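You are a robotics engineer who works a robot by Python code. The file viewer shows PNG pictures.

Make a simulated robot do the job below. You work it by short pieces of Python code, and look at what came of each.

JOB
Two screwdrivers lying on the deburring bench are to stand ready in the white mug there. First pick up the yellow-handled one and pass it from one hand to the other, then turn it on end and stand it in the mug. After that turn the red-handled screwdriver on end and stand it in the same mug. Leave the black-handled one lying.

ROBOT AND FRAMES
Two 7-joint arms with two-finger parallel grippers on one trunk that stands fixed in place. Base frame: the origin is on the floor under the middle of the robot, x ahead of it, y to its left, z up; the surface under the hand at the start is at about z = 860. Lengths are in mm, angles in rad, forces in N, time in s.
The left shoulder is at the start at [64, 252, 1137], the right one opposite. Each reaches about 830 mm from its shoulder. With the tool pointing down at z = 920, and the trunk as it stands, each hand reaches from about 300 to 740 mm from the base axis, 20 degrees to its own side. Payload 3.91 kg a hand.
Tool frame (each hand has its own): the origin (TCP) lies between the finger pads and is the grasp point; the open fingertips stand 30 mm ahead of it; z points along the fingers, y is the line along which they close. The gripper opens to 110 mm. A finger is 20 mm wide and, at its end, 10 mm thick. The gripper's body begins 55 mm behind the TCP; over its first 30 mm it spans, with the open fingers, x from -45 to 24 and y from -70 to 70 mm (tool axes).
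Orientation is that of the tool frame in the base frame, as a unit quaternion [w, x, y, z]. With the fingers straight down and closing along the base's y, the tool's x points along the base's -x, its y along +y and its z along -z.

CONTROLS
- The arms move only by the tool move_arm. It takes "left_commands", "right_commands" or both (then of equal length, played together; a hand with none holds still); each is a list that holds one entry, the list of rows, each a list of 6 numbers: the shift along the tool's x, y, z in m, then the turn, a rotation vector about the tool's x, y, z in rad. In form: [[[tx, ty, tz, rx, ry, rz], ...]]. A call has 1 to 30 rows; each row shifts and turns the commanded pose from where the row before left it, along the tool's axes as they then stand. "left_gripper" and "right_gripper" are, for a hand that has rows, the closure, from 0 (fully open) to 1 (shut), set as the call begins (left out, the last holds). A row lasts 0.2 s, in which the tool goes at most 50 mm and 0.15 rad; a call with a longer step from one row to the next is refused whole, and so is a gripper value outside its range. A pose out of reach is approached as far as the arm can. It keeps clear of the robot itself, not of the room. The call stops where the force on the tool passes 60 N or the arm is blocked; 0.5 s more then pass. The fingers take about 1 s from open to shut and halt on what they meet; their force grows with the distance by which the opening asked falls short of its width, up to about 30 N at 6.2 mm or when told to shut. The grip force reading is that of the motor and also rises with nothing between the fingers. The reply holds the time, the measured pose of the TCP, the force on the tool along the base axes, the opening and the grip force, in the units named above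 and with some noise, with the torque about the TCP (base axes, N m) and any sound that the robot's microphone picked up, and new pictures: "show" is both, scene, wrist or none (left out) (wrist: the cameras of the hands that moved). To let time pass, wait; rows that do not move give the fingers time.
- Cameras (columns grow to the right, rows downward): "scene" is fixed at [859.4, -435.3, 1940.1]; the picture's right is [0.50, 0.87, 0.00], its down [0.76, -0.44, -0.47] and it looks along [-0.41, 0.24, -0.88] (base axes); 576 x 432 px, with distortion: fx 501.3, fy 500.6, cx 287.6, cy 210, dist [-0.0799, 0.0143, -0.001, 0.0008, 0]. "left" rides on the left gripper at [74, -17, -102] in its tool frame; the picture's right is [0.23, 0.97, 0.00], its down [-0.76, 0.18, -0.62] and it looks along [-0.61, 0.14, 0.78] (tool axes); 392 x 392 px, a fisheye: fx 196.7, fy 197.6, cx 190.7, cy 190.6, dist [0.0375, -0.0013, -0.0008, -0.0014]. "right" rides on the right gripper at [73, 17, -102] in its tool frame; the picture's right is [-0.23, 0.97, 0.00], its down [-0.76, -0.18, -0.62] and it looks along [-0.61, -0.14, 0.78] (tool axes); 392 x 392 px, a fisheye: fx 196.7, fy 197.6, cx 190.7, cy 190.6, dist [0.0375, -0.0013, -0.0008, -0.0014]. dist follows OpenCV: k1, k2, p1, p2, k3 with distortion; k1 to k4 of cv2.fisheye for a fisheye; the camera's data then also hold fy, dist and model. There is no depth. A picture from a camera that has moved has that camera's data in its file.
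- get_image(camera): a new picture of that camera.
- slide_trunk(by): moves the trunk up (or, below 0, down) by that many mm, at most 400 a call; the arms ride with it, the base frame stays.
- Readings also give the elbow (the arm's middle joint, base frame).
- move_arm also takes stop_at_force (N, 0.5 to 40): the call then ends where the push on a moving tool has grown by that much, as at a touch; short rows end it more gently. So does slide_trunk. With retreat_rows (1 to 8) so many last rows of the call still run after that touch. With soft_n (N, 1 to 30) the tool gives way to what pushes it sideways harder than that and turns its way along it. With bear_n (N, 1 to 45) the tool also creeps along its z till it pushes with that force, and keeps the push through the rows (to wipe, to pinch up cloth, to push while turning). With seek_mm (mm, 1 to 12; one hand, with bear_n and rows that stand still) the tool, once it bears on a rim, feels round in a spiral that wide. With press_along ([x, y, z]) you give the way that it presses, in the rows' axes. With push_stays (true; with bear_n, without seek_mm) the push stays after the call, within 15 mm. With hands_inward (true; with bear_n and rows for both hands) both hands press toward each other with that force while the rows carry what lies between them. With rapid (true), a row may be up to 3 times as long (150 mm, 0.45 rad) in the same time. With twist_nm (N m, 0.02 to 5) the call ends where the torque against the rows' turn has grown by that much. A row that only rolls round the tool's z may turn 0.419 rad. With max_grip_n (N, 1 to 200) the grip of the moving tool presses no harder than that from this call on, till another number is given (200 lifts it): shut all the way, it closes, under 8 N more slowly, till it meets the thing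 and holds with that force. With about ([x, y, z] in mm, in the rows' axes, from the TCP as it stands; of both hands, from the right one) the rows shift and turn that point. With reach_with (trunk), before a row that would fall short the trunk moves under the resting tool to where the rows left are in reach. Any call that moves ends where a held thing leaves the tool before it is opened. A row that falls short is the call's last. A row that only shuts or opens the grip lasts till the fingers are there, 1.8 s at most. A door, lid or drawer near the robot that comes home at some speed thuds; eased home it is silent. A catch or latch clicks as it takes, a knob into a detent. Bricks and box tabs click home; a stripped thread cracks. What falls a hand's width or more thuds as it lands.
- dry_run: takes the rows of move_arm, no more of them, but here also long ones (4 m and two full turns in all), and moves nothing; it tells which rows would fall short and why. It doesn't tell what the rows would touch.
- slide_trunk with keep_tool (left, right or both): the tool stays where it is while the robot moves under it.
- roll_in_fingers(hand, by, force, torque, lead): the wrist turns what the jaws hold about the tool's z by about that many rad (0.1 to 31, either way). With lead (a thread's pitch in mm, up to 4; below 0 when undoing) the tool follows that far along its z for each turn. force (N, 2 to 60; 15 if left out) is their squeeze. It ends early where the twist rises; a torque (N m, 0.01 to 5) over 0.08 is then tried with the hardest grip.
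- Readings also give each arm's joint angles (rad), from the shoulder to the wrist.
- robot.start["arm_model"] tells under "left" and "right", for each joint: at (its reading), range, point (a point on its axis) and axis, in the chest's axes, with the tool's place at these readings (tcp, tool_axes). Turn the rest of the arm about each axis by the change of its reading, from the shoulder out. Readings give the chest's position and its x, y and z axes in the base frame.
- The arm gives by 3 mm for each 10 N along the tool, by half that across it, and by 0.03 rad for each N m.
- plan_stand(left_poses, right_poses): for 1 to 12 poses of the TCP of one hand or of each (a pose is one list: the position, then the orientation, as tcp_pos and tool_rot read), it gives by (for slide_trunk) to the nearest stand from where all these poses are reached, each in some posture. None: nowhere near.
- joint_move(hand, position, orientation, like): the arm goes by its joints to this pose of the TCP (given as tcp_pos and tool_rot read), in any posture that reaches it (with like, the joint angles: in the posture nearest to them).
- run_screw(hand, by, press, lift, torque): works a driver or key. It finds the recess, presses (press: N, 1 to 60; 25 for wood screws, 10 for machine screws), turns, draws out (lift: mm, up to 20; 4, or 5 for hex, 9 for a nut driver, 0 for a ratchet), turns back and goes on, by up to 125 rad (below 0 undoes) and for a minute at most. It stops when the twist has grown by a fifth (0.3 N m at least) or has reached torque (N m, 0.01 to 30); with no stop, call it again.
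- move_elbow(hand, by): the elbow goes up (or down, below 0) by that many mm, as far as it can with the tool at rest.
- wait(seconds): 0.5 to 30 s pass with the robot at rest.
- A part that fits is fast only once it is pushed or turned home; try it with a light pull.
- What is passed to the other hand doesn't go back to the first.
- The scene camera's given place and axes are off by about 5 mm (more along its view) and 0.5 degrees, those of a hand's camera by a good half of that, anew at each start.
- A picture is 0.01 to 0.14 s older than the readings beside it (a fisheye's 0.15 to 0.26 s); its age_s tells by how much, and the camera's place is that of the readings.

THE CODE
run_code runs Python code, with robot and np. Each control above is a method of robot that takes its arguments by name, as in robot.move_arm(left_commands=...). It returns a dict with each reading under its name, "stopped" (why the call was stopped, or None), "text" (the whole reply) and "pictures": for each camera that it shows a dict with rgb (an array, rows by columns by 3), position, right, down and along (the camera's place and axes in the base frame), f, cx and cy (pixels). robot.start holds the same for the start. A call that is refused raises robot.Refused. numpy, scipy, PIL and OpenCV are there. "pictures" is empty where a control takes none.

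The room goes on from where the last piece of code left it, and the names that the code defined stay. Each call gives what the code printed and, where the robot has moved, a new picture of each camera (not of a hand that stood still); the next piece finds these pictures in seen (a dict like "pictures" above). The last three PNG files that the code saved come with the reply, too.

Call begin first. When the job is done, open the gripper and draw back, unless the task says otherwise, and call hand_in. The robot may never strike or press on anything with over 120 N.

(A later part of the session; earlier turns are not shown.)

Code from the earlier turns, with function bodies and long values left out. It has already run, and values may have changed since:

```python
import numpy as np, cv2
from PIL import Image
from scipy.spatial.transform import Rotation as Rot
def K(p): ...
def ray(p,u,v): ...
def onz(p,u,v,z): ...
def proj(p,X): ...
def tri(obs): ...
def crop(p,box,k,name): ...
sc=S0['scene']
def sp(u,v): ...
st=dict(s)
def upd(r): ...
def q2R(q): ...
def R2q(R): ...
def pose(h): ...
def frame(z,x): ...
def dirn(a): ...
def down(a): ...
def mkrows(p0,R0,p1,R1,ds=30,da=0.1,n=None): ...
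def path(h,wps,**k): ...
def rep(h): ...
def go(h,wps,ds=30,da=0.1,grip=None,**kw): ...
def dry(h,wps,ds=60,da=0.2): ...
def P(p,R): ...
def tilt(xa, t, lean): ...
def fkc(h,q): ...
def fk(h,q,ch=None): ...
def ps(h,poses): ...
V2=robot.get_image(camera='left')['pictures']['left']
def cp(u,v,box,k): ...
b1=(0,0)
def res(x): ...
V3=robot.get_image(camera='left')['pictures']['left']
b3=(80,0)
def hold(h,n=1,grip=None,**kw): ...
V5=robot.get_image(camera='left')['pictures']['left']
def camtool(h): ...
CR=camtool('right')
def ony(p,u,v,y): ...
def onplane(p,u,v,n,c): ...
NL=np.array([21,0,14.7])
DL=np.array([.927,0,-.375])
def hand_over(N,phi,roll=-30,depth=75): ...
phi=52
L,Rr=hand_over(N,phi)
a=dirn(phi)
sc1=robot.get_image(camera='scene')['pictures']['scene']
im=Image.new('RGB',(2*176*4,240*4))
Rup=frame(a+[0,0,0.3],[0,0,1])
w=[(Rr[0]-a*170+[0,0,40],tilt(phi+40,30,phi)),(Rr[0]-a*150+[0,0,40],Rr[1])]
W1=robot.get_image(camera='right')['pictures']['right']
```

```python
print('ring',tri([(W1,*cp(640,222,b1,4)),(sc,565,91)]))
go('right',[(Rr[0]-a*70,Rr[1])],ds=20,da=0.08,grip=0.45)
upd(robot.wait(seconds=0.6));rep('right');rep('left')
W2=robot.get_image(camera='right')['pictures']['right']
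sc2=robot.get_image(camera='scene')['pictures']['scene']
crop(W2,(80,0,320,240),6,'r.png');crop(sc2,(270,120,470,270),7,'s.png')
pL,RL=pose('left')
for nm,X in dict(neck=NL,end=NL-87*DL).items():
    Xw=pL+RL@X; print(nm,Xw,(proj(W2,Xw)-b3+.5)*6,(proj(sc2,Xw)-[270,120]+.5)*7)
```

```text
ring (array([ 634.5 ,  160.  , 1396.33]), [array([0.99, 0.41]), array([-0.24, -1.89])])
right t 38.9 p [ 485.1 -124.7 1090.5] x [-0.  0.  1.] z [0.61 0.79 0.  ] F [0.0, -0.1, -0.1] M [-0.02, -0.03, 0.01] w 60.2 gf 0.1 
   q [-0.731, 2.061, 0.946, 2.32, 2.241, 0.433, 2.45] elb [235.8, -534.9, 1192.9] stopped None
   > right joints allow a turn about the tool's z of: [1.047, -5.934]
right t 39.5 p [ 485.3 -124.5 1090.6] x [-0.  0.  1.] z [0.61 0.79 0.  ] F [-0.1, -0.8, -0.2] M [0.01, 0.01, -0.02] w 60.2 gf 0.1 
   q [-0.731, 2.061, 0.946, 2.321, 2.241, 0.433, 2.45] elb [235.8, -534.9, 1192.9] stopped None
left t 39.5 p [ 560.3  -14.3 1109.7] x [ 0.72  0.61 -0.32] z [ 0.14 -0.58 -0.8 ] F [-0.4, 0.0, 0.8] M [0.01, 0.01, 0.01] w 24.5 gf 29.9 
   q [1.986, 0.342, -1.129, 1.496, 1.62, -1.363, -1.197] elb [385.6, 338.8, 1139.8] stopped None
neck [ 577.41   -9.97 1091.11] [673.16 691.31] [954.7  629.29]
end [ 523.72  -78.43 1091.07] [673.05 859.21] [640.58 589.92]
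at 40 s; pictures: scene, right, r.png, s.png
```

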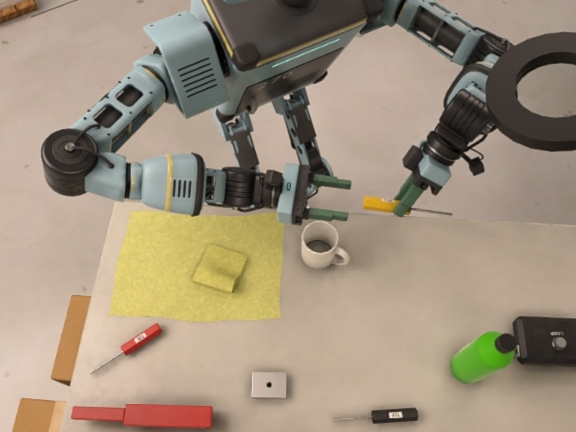

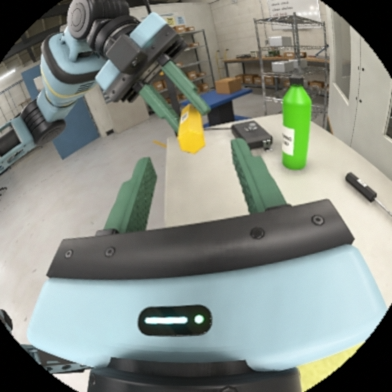

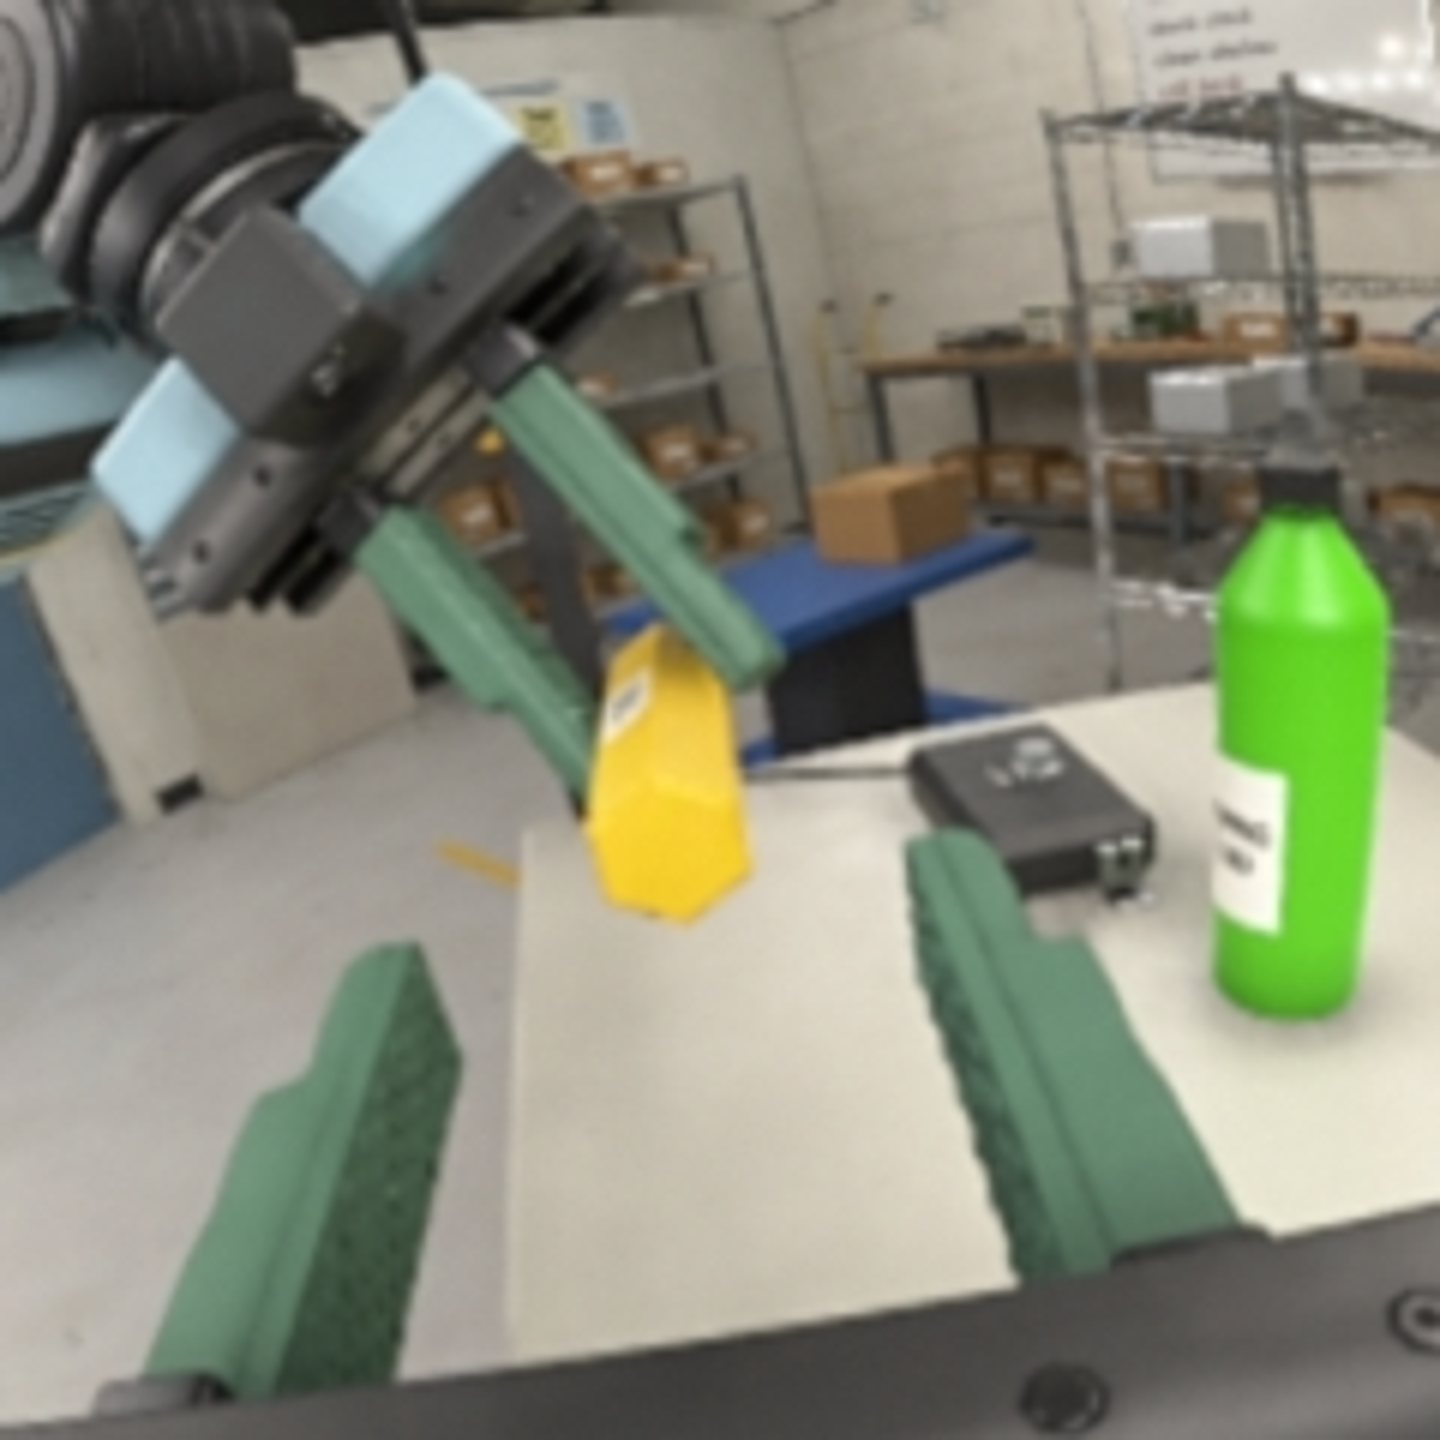

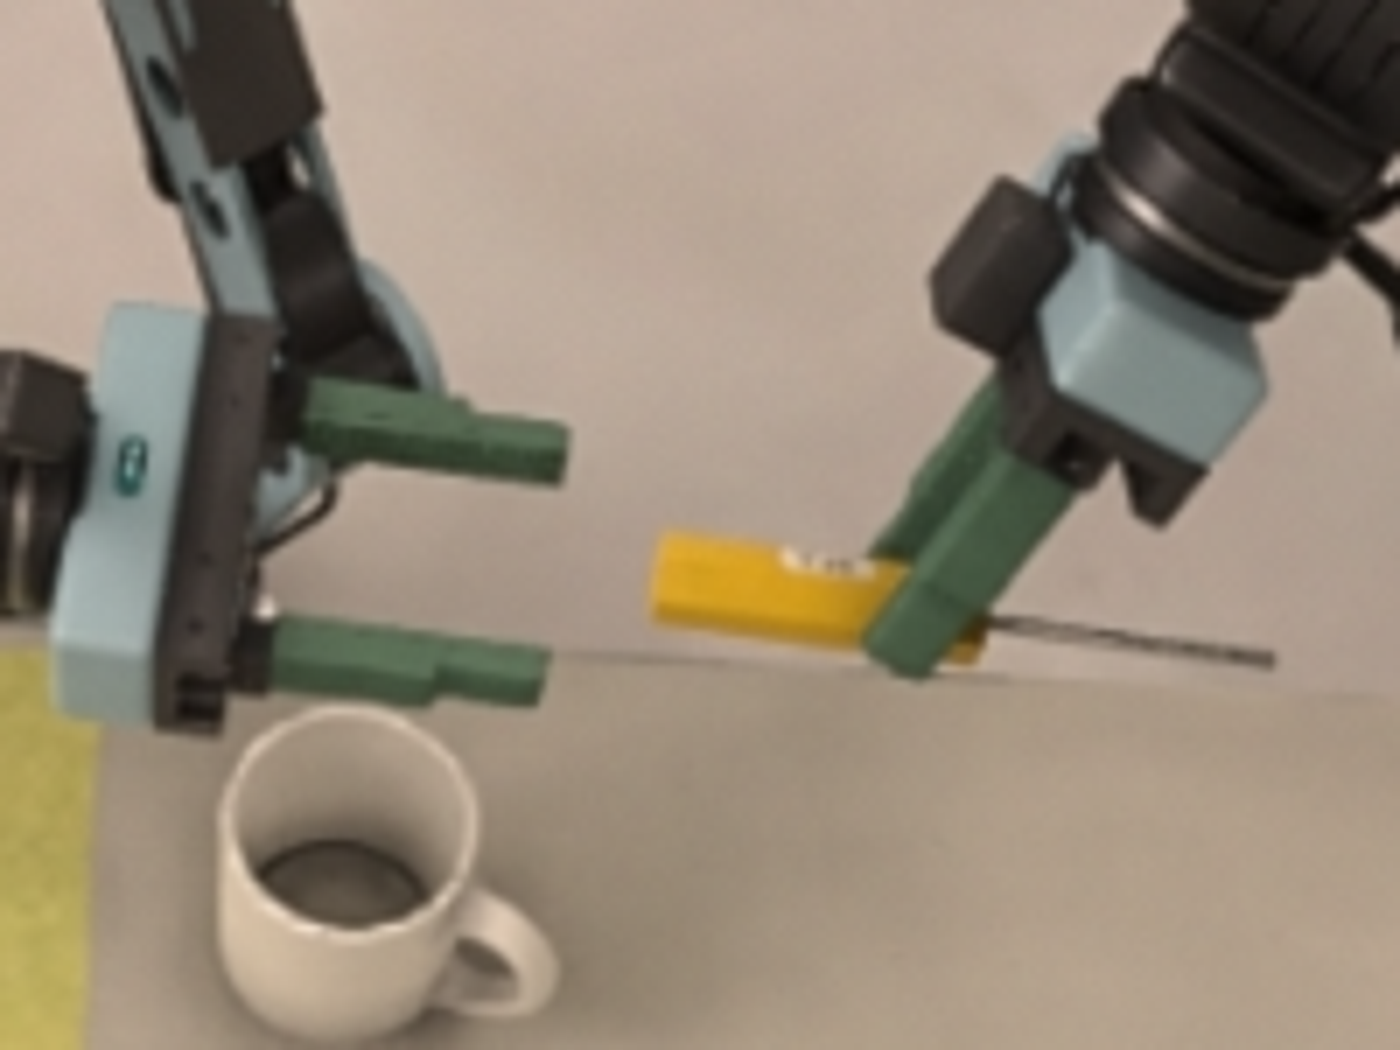

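```python
for sy in(-1,1):
  for sx in (10,-10):
    print(sy,sx,(proj(CR,[sx,sy*30.1,30])-b3+.5)*6)
Nw=pL+RL@NL; aw=RL@DL; print(Nw,aw)
RR=frame(aw,[0,0,1]); pR=Nw-aw*78
go('right',[(pR,RR)],ds=5,stop_at_force=4)
upd(robot.wait(seconds=0.6));rep('right')
W3=robot.get_image(camera='right')['pictures']['right']
sc3=robot.get_image(camera='scene')['pictures']['scene']
crop(W3,(80,0,320,240),6,'r.png');crop(sc3,(270,120,470,270),7,'s.png')
for nm,X in dict(end=[0,0,-9],neck=[0,0,78]).items(): print(nm,(proj(CR,X)-b3+.5)*6)
```

```text
-1 10 [422.27 942.96]
-1 -10 [ 471.41 1067.54]
1 10 [890.17 843.63]
1 -10 [909.74 981.26]
[ 577.41   -9.97 1091.11] [0.62 0.79 0.  ]
right t 42.7 p [ 529.1  -70.6 1090.4] x [ 0. -0.  1.] z [0.62 0.79 0.  ] F [0.2, 0.4, -0.7] M [0.0, 0.02, -0.01] w 60.2 gf 0.0 
   q [-0.761, 2.309, 0.979, 2.166, 2.354, 0.531, 2.456] elb [293.8, -481.7, 1209.5] stopped None
   > right joints allow a turn about the tool's z of: [1.047, -5.76]
right t 43.3 p [ 528.9  -70.7 1090.5] x [ 0. -0.  1.] z [0.62 0.79 0.  ] F [0.1, 0.6, -0.6] M [0.02, -0.02, -0.04] w 60.2 gf 0.0 
   q [-0.759, 2.309, 0.979, 2.166, 2.354, 0.531, 2.454] elb [293.8, -481.7, 1209.5] stopped None
end [ 668.8  1152.09]
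neck [668.25 814.68]
at 43 s; pictures: scene, right, r.png, s.png
```

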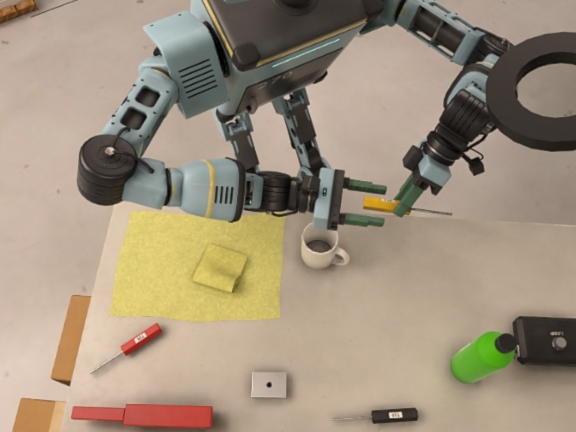

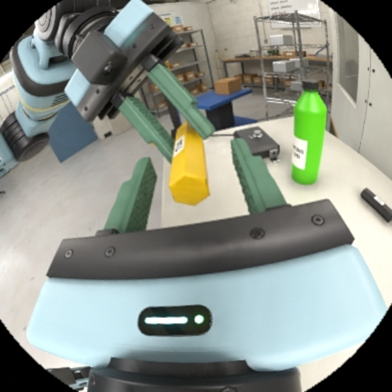

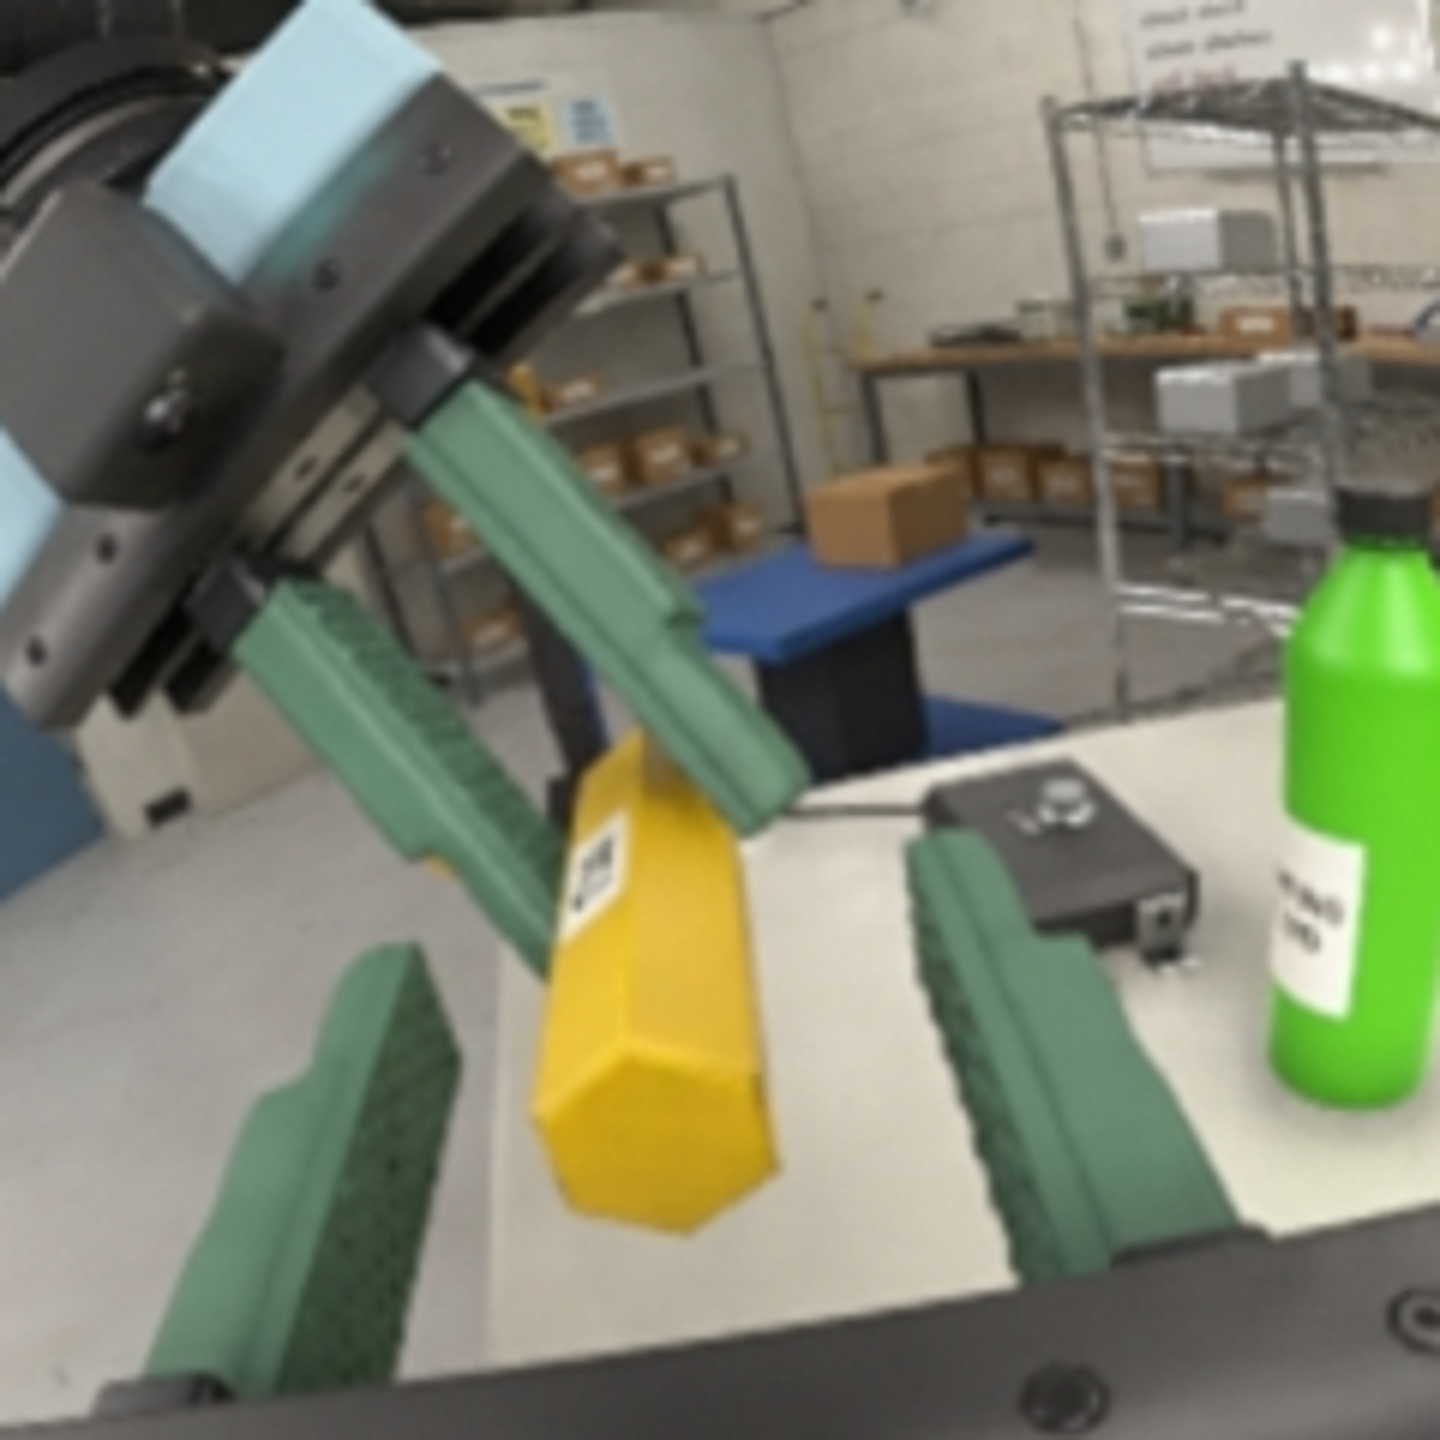

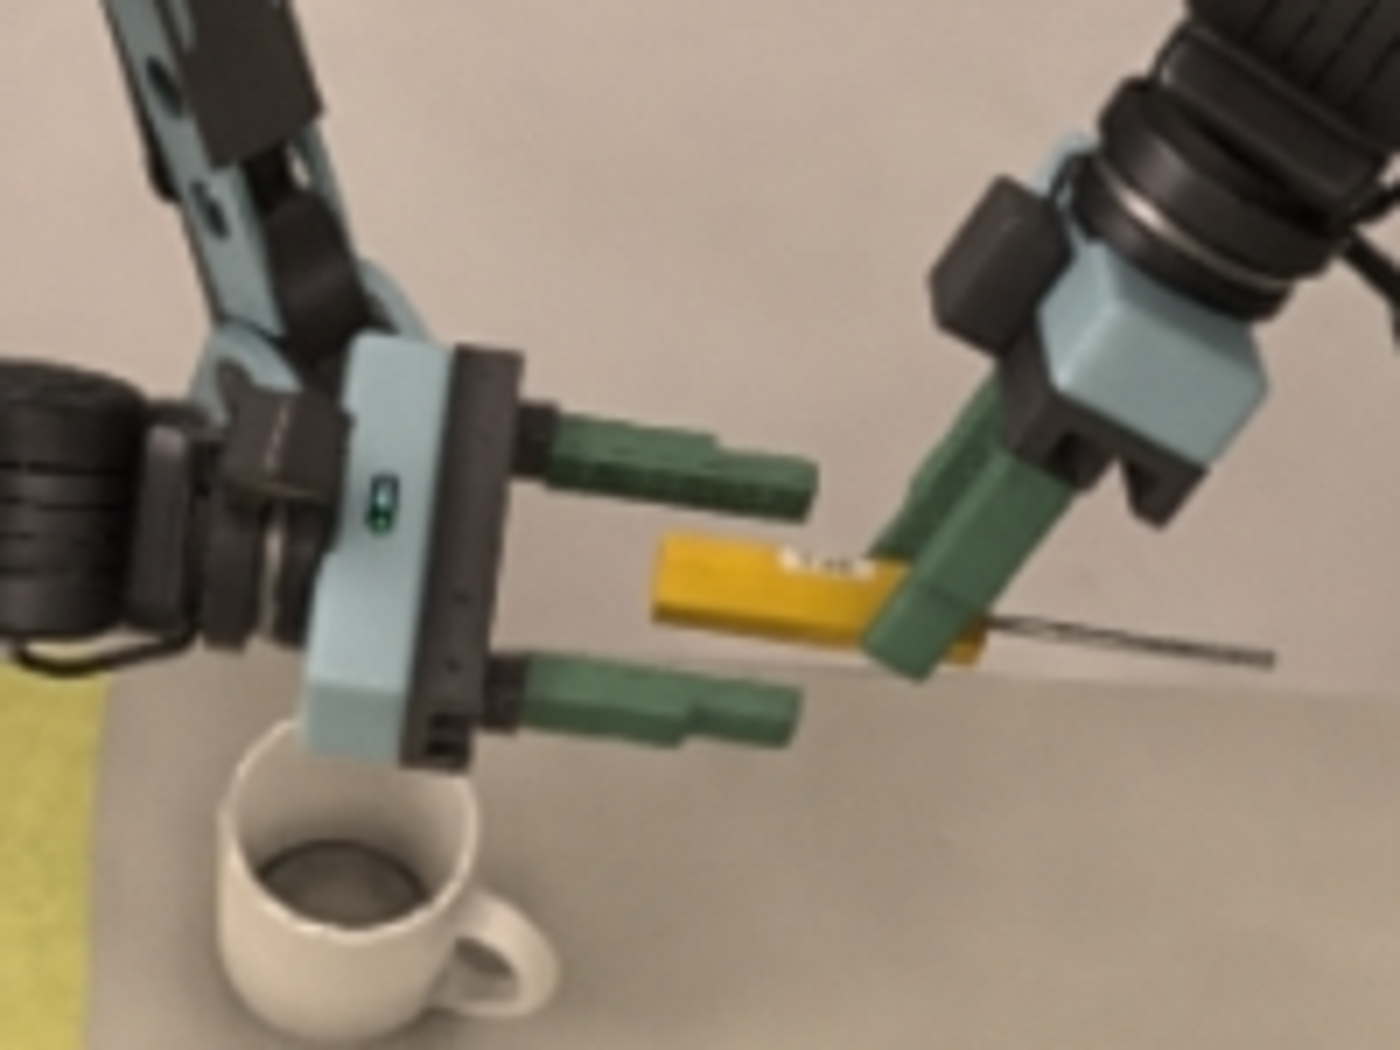

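```python
upd(robot.move_arm(right_commands=[[[0,-0.001,0,0,0,0],[0]*6,[0]*6]],right_gripper=0.72));rep('right')
hold('right',5,grip=1.0);rep('left')
W4=robot.get_image(camera='right')['pictures']['right']
crop(W4,(80,0,320,240),6,'r.png')
```

```text
right t 44.0 p [ 528.2  -71.3 1091.3] x [ 0.   -0.01  1.  ] z [0.62 0.79 0.  ] F [-0.3, -0.4, -0.4] M [-0.01, -0.03, 0.01] w 31.1 gf 0.0 
   q [-0.757, 2.311, 0.977, 2.169, 2.358, 0.534, 2.452] elb [295.8, -480.9, 1209.9] stopped None
   > right joints allow a turn about the tool's z of: [1.047, -5.76]
right t 45.4 p [ 528.1  -71.3 1091.2] x [ 0. -0.  1.] z [0.62 0.78 0.  ] F [-0.4, -0.1, -0.8] M [0.02, -0.01, 0.0] w 21.7 gf 30.0 
   q [-0.757, 2.311, 0.977, 2.169, 2.358, 0.534, 2.452] elb [295.8, -480.9, 1209.9] stopped None
   > right joints allow a turn about the tool's z of: [1.047, -5.76]
left t 45.4 p [ 560.2  -14.6 1109.7] x [ 0.72  0.61 -0.32] z [ 0.14 -0.58 -0.8 ] F [0.1, 0.0, -1.2] M [0.03, 0.0, 0.04] w 24.5 gf 30.1 
   q [1.986, 0.342, -1.129, 1.496, 1.62, -1.363, -1.197] elb [387.0, 338.7, 1140.1] stopped None
   > right joints allow a turn about the tool's z of: [1.047, -5.76]
at 45 s; pictures: scene, right, r.png
```

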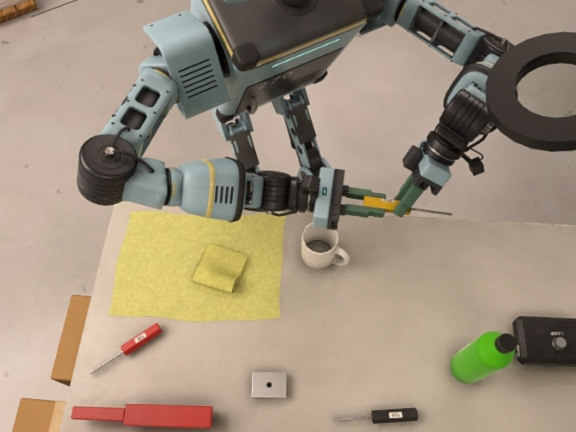

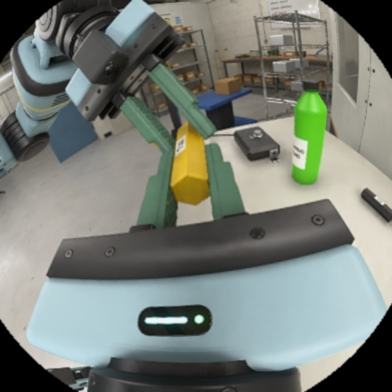

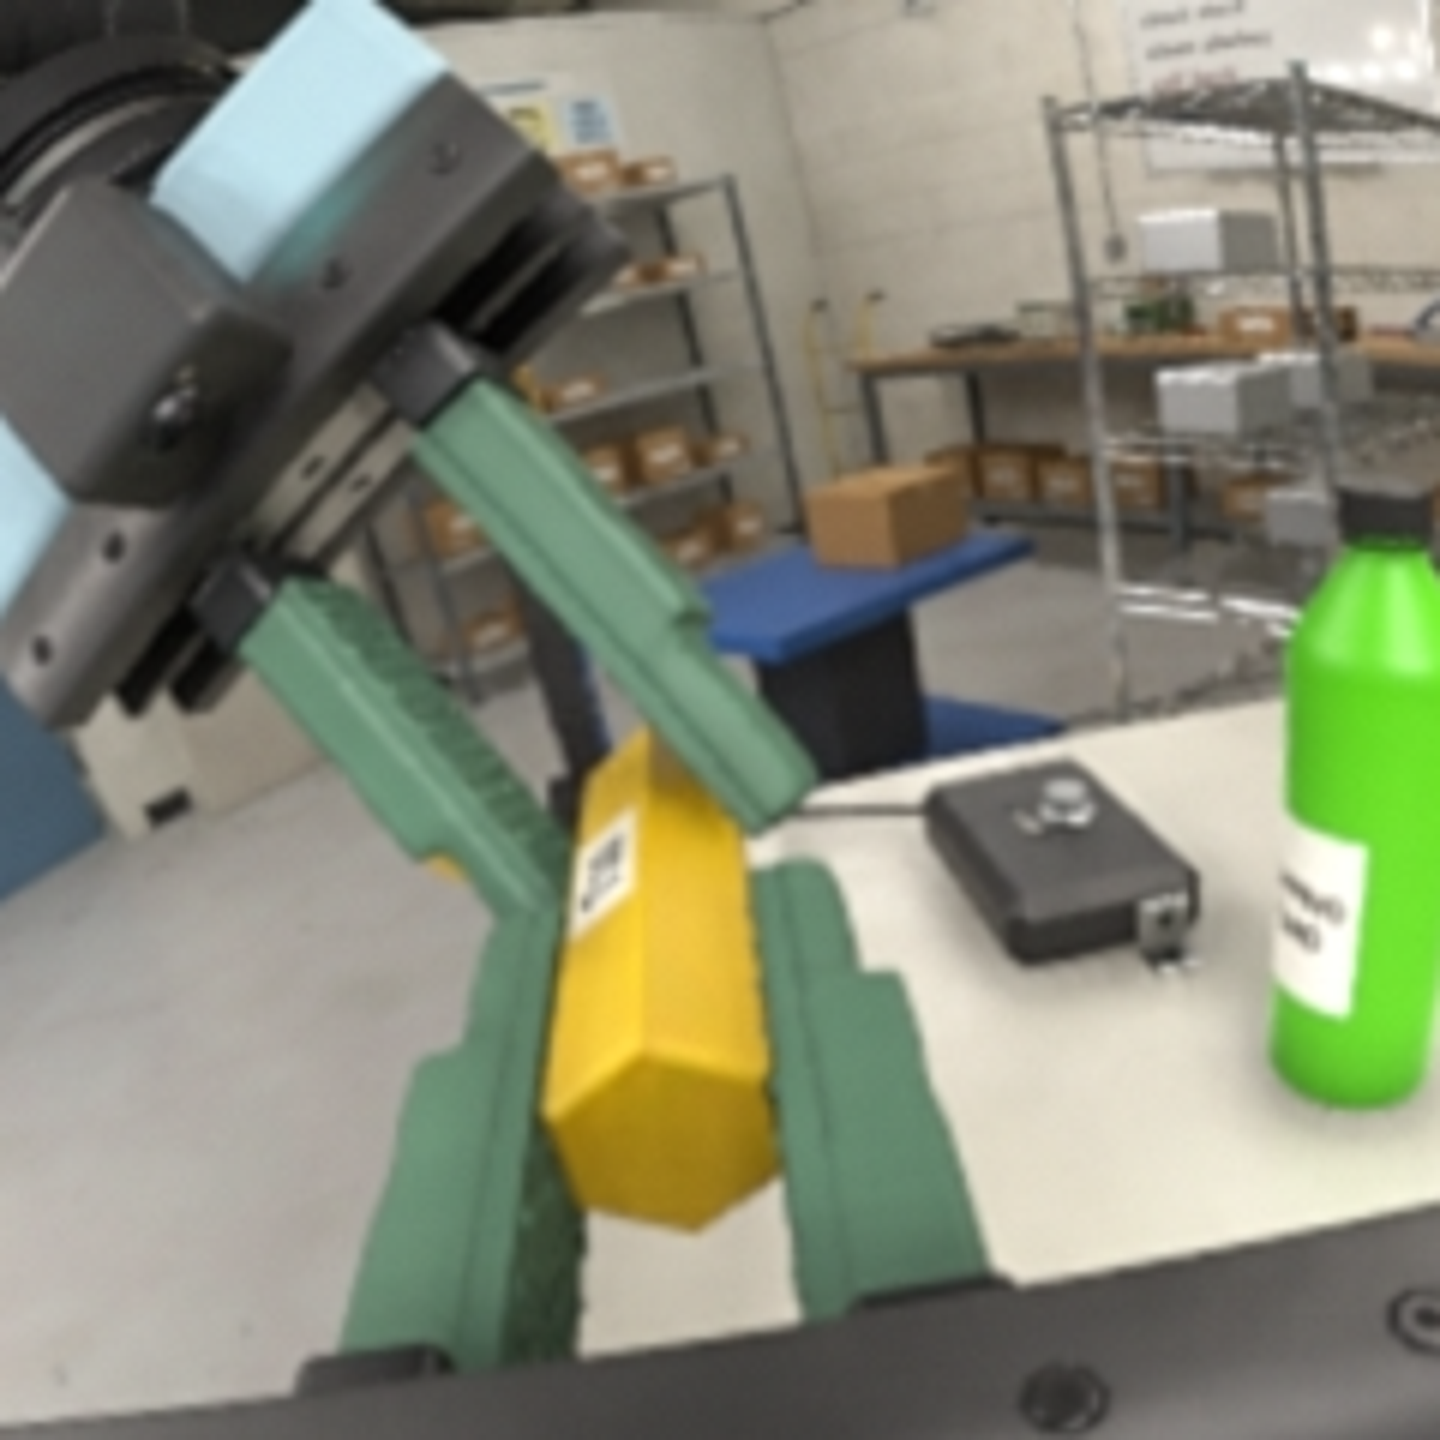

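```python
hold('left',4,grip=0.1)
pL,RL=pose('left')
w=[(pL-RL[:,2]*22,RL),(pL-RL[:,2]*22+dirn(142)*90,RL),(np.array([450,200,1110.]),RL)]
r=dry('left',w)
go('left',w[:2],ds=15)
rep('right')
W5=robot.get_image(camera='right')['pictures']['right']
sc5=robot.get_image(camera='scene')['pictures']['scene']
crop(W5,(80,0,320,240),6,'r.png');crop(sc5,(270,120,470,270),7,'s.png')
```

```text
left t 47.0 p [ 560.2  -14.6 1109.8] x [ 0.72  0.61 -0.32] z [ 0.14 -0.58 -0.8 ] F [-0.6, -0.3, 0.4] M [-0.02, 0.02, -0.01] w 98.7 gf 0.0 
   q [1.986, 0.342, -1.129, 1.496, 1.62, -1.363, -1.197] elb [387.0, 338.7, 1140.1] stopped None
   > left joints allow a turn about the tool's z of: [1.745, -4.189]
every row is in reach
left t 49.2 p [ 484.3   54.4 1128.9] x [ 0.72  0.61 -0.32] z [ 0.14 -0.58 -0.8 ] F [-0.1, -0.6, 0.3] M [-0.02, 0.0, 0.01] w 98.7 gf 0.2 
   q [1.97, 0.6, -1.058, 1.871, 1.703, -1.401, -1.051] elb [352.5, 418.3, 1136.1] stopped None
   > left joints allow a turn about the tool's z of: [1.92, -4.014]
right t 49.2 p [ 528.1  -71.3 1091.2] x [ 0.01 -0.    1.  ] z [ 0.62  0.78 -0.  ] F [0.8, -0.3, 0.0] M [-0.02, -0.02, 0.02] w 21.7 gf 30.5 
   q [-0.757, 2.311, 0.977, 2.169, 2.36, 0.534, 2.45] elb [295.8, -480.9, 1209.9] stopped None
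   > left joints allow a turn about the tool's z of: [1.92, -4.014]
at 49 s; pictures: scene, right, left, r.png, s.png
```

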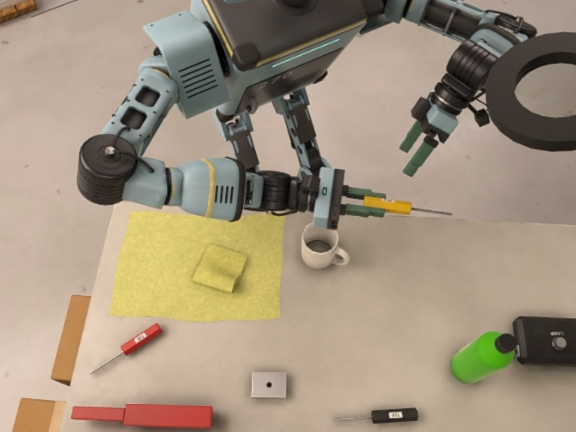

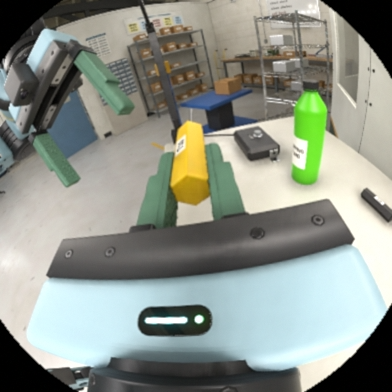

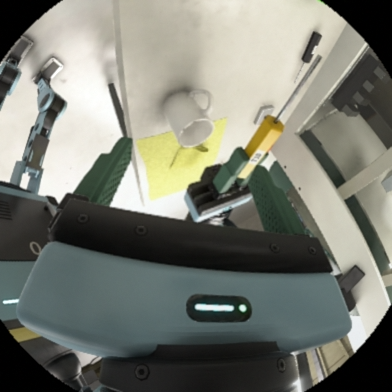

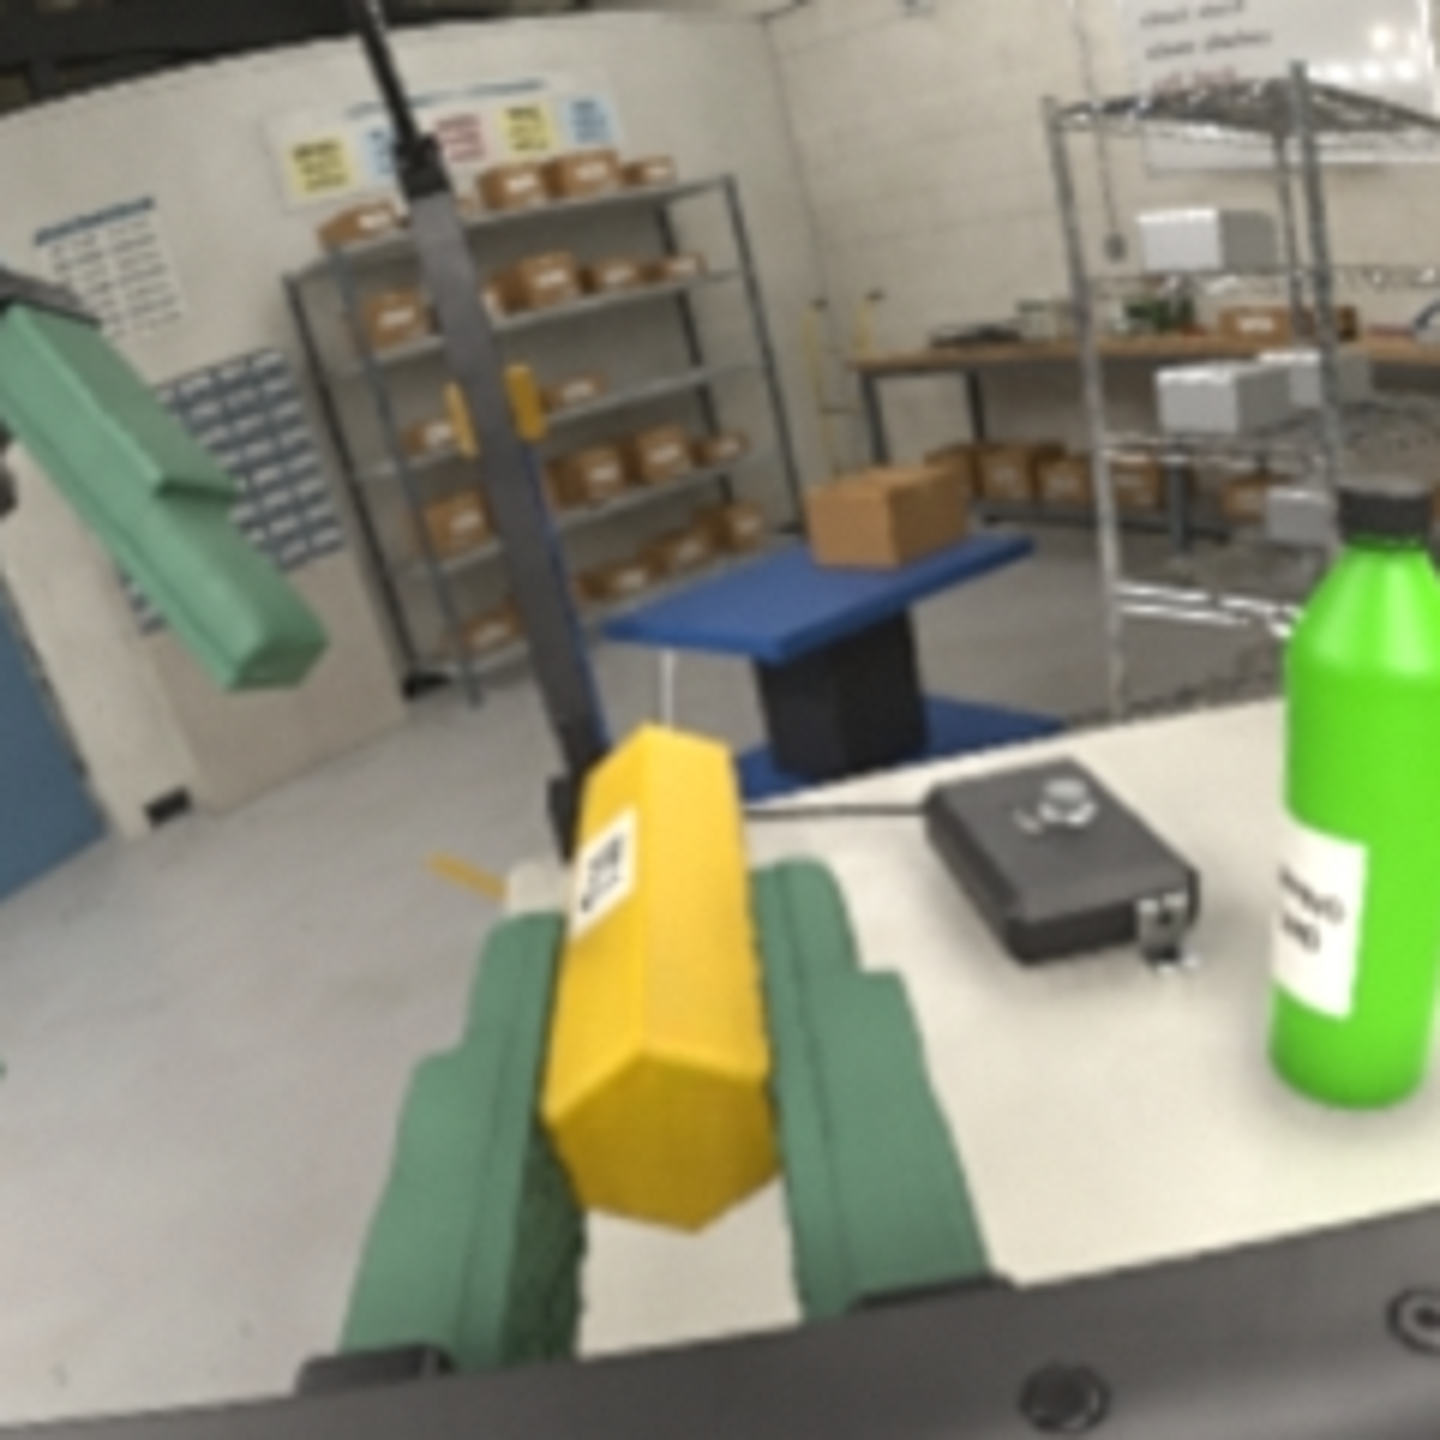

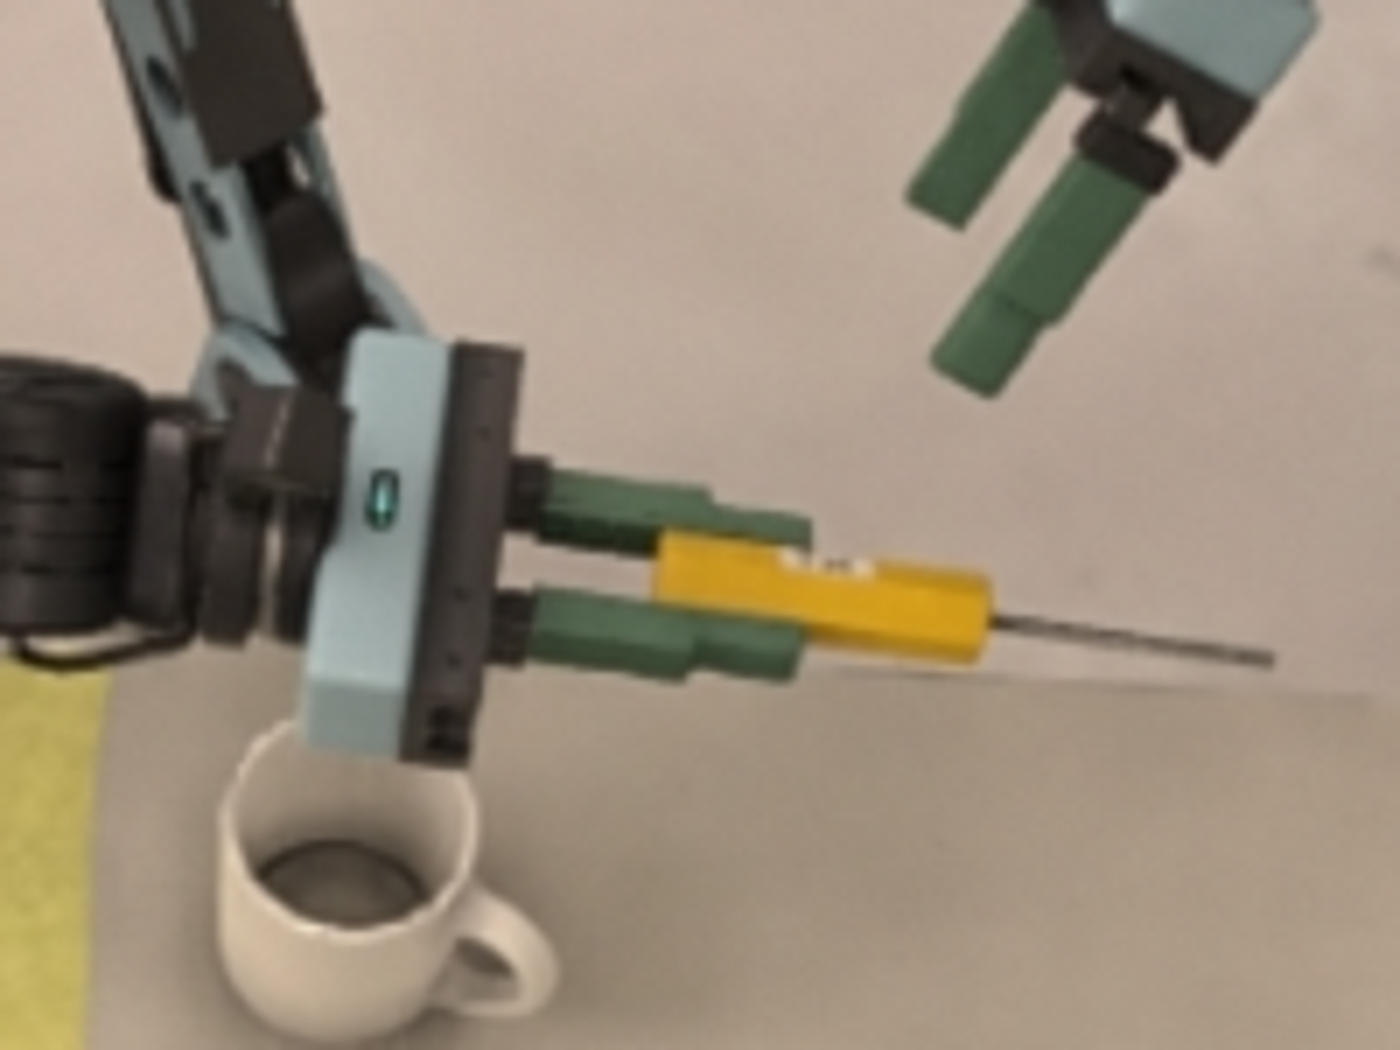

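```python
VL=robot.get_image(camera='left')['pictures']['left']
crop(VL,(140,30,340,230),7,'l.png')
pR,RR=pose('right'); b5=(270,120)
X,e=tri([(W5,*cp(668,650,b3,6)),(sc5,*cp(1274,659,b5,7))]); print('tip',X,e,RR.T@(X-pR))
for nm,(uu,v) in dict(end=(655,578),neck=(987,620),tip=(1274,659),ftip=(805,603)).items():
    X=onz(sc5,*cp(uu,v,b5,7),pR[2]); print(nm,RR.T@(X-pR))
print('tip by wrist cam, x=0:',onplane(CR,*cp(668,650,b3,6),np.array([0,0,1.]),156))
go('left',[(np.array([450,200,1110.]),RL)],ds=25)
MUG=np.array([493,-144.4,0])
def leanR(lean,head,xh):
    R0=down(xh); ax=np.cross([0,0,1.],dirn(head))
    return Rot.from_rotvec(ax*np.radians(lean)).as_matrix()@R0
TIP=np.array([0,0,156.])
w=[(np.array([510,-110,1170.]),tilt(70,45,52)),(MUG+[0,0,1000+156],down(95))]
Rl=leanR(19,65,95)
dry('right',w+[(MUG+[0,0,900+156],down(95)),(MUG-dirn(65)*7+[0,0,866]-Rl@TIP,Rl)])
```

```text
tip [ 631.55   57.56 1096.98] [array([-0.46, -0.16]), array([-0.06,  0.32])] [  5.8    0.6  165.25]
end [-0.02 -3.2  -4.49]
neck [-0.02 -3.79 87.62]
tip [ -0.01  -3.47 167.07]
ftip [-0.01 -1.56 37.29]
tip by wrist cam, x=0: [  6.66   1.65 156.  ]
left t 51.1 p [ 451.   201.4 1109.7] x [ 0.72  0.61 -0.32] z [ 0.14 -0.58 -0.8 ] F [0.5, -0.9, 0.3] M [0.0, 0.0, -0.01] w 98.7 gf 0.1 
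   q [1.812, 1.03, -0.908, 2.044, 1.892, -1.431, -1.299] elb [253.0, 525.0, 1117.2] stopped None
   > left joints allow a turn about the tool's z of: [1.745, -4.363]
right hand would fall short: row 10, 11, 13, 14 (row 10: joint 2 at its end (1 is at the shoulder); short by 4.0 mm and 0.105 rad; another posture of the arm reaches the last pose; with reach_with the robot looks for a place from which the rows are in reach)
at 51 s; pictures: scene, left, l.png
```

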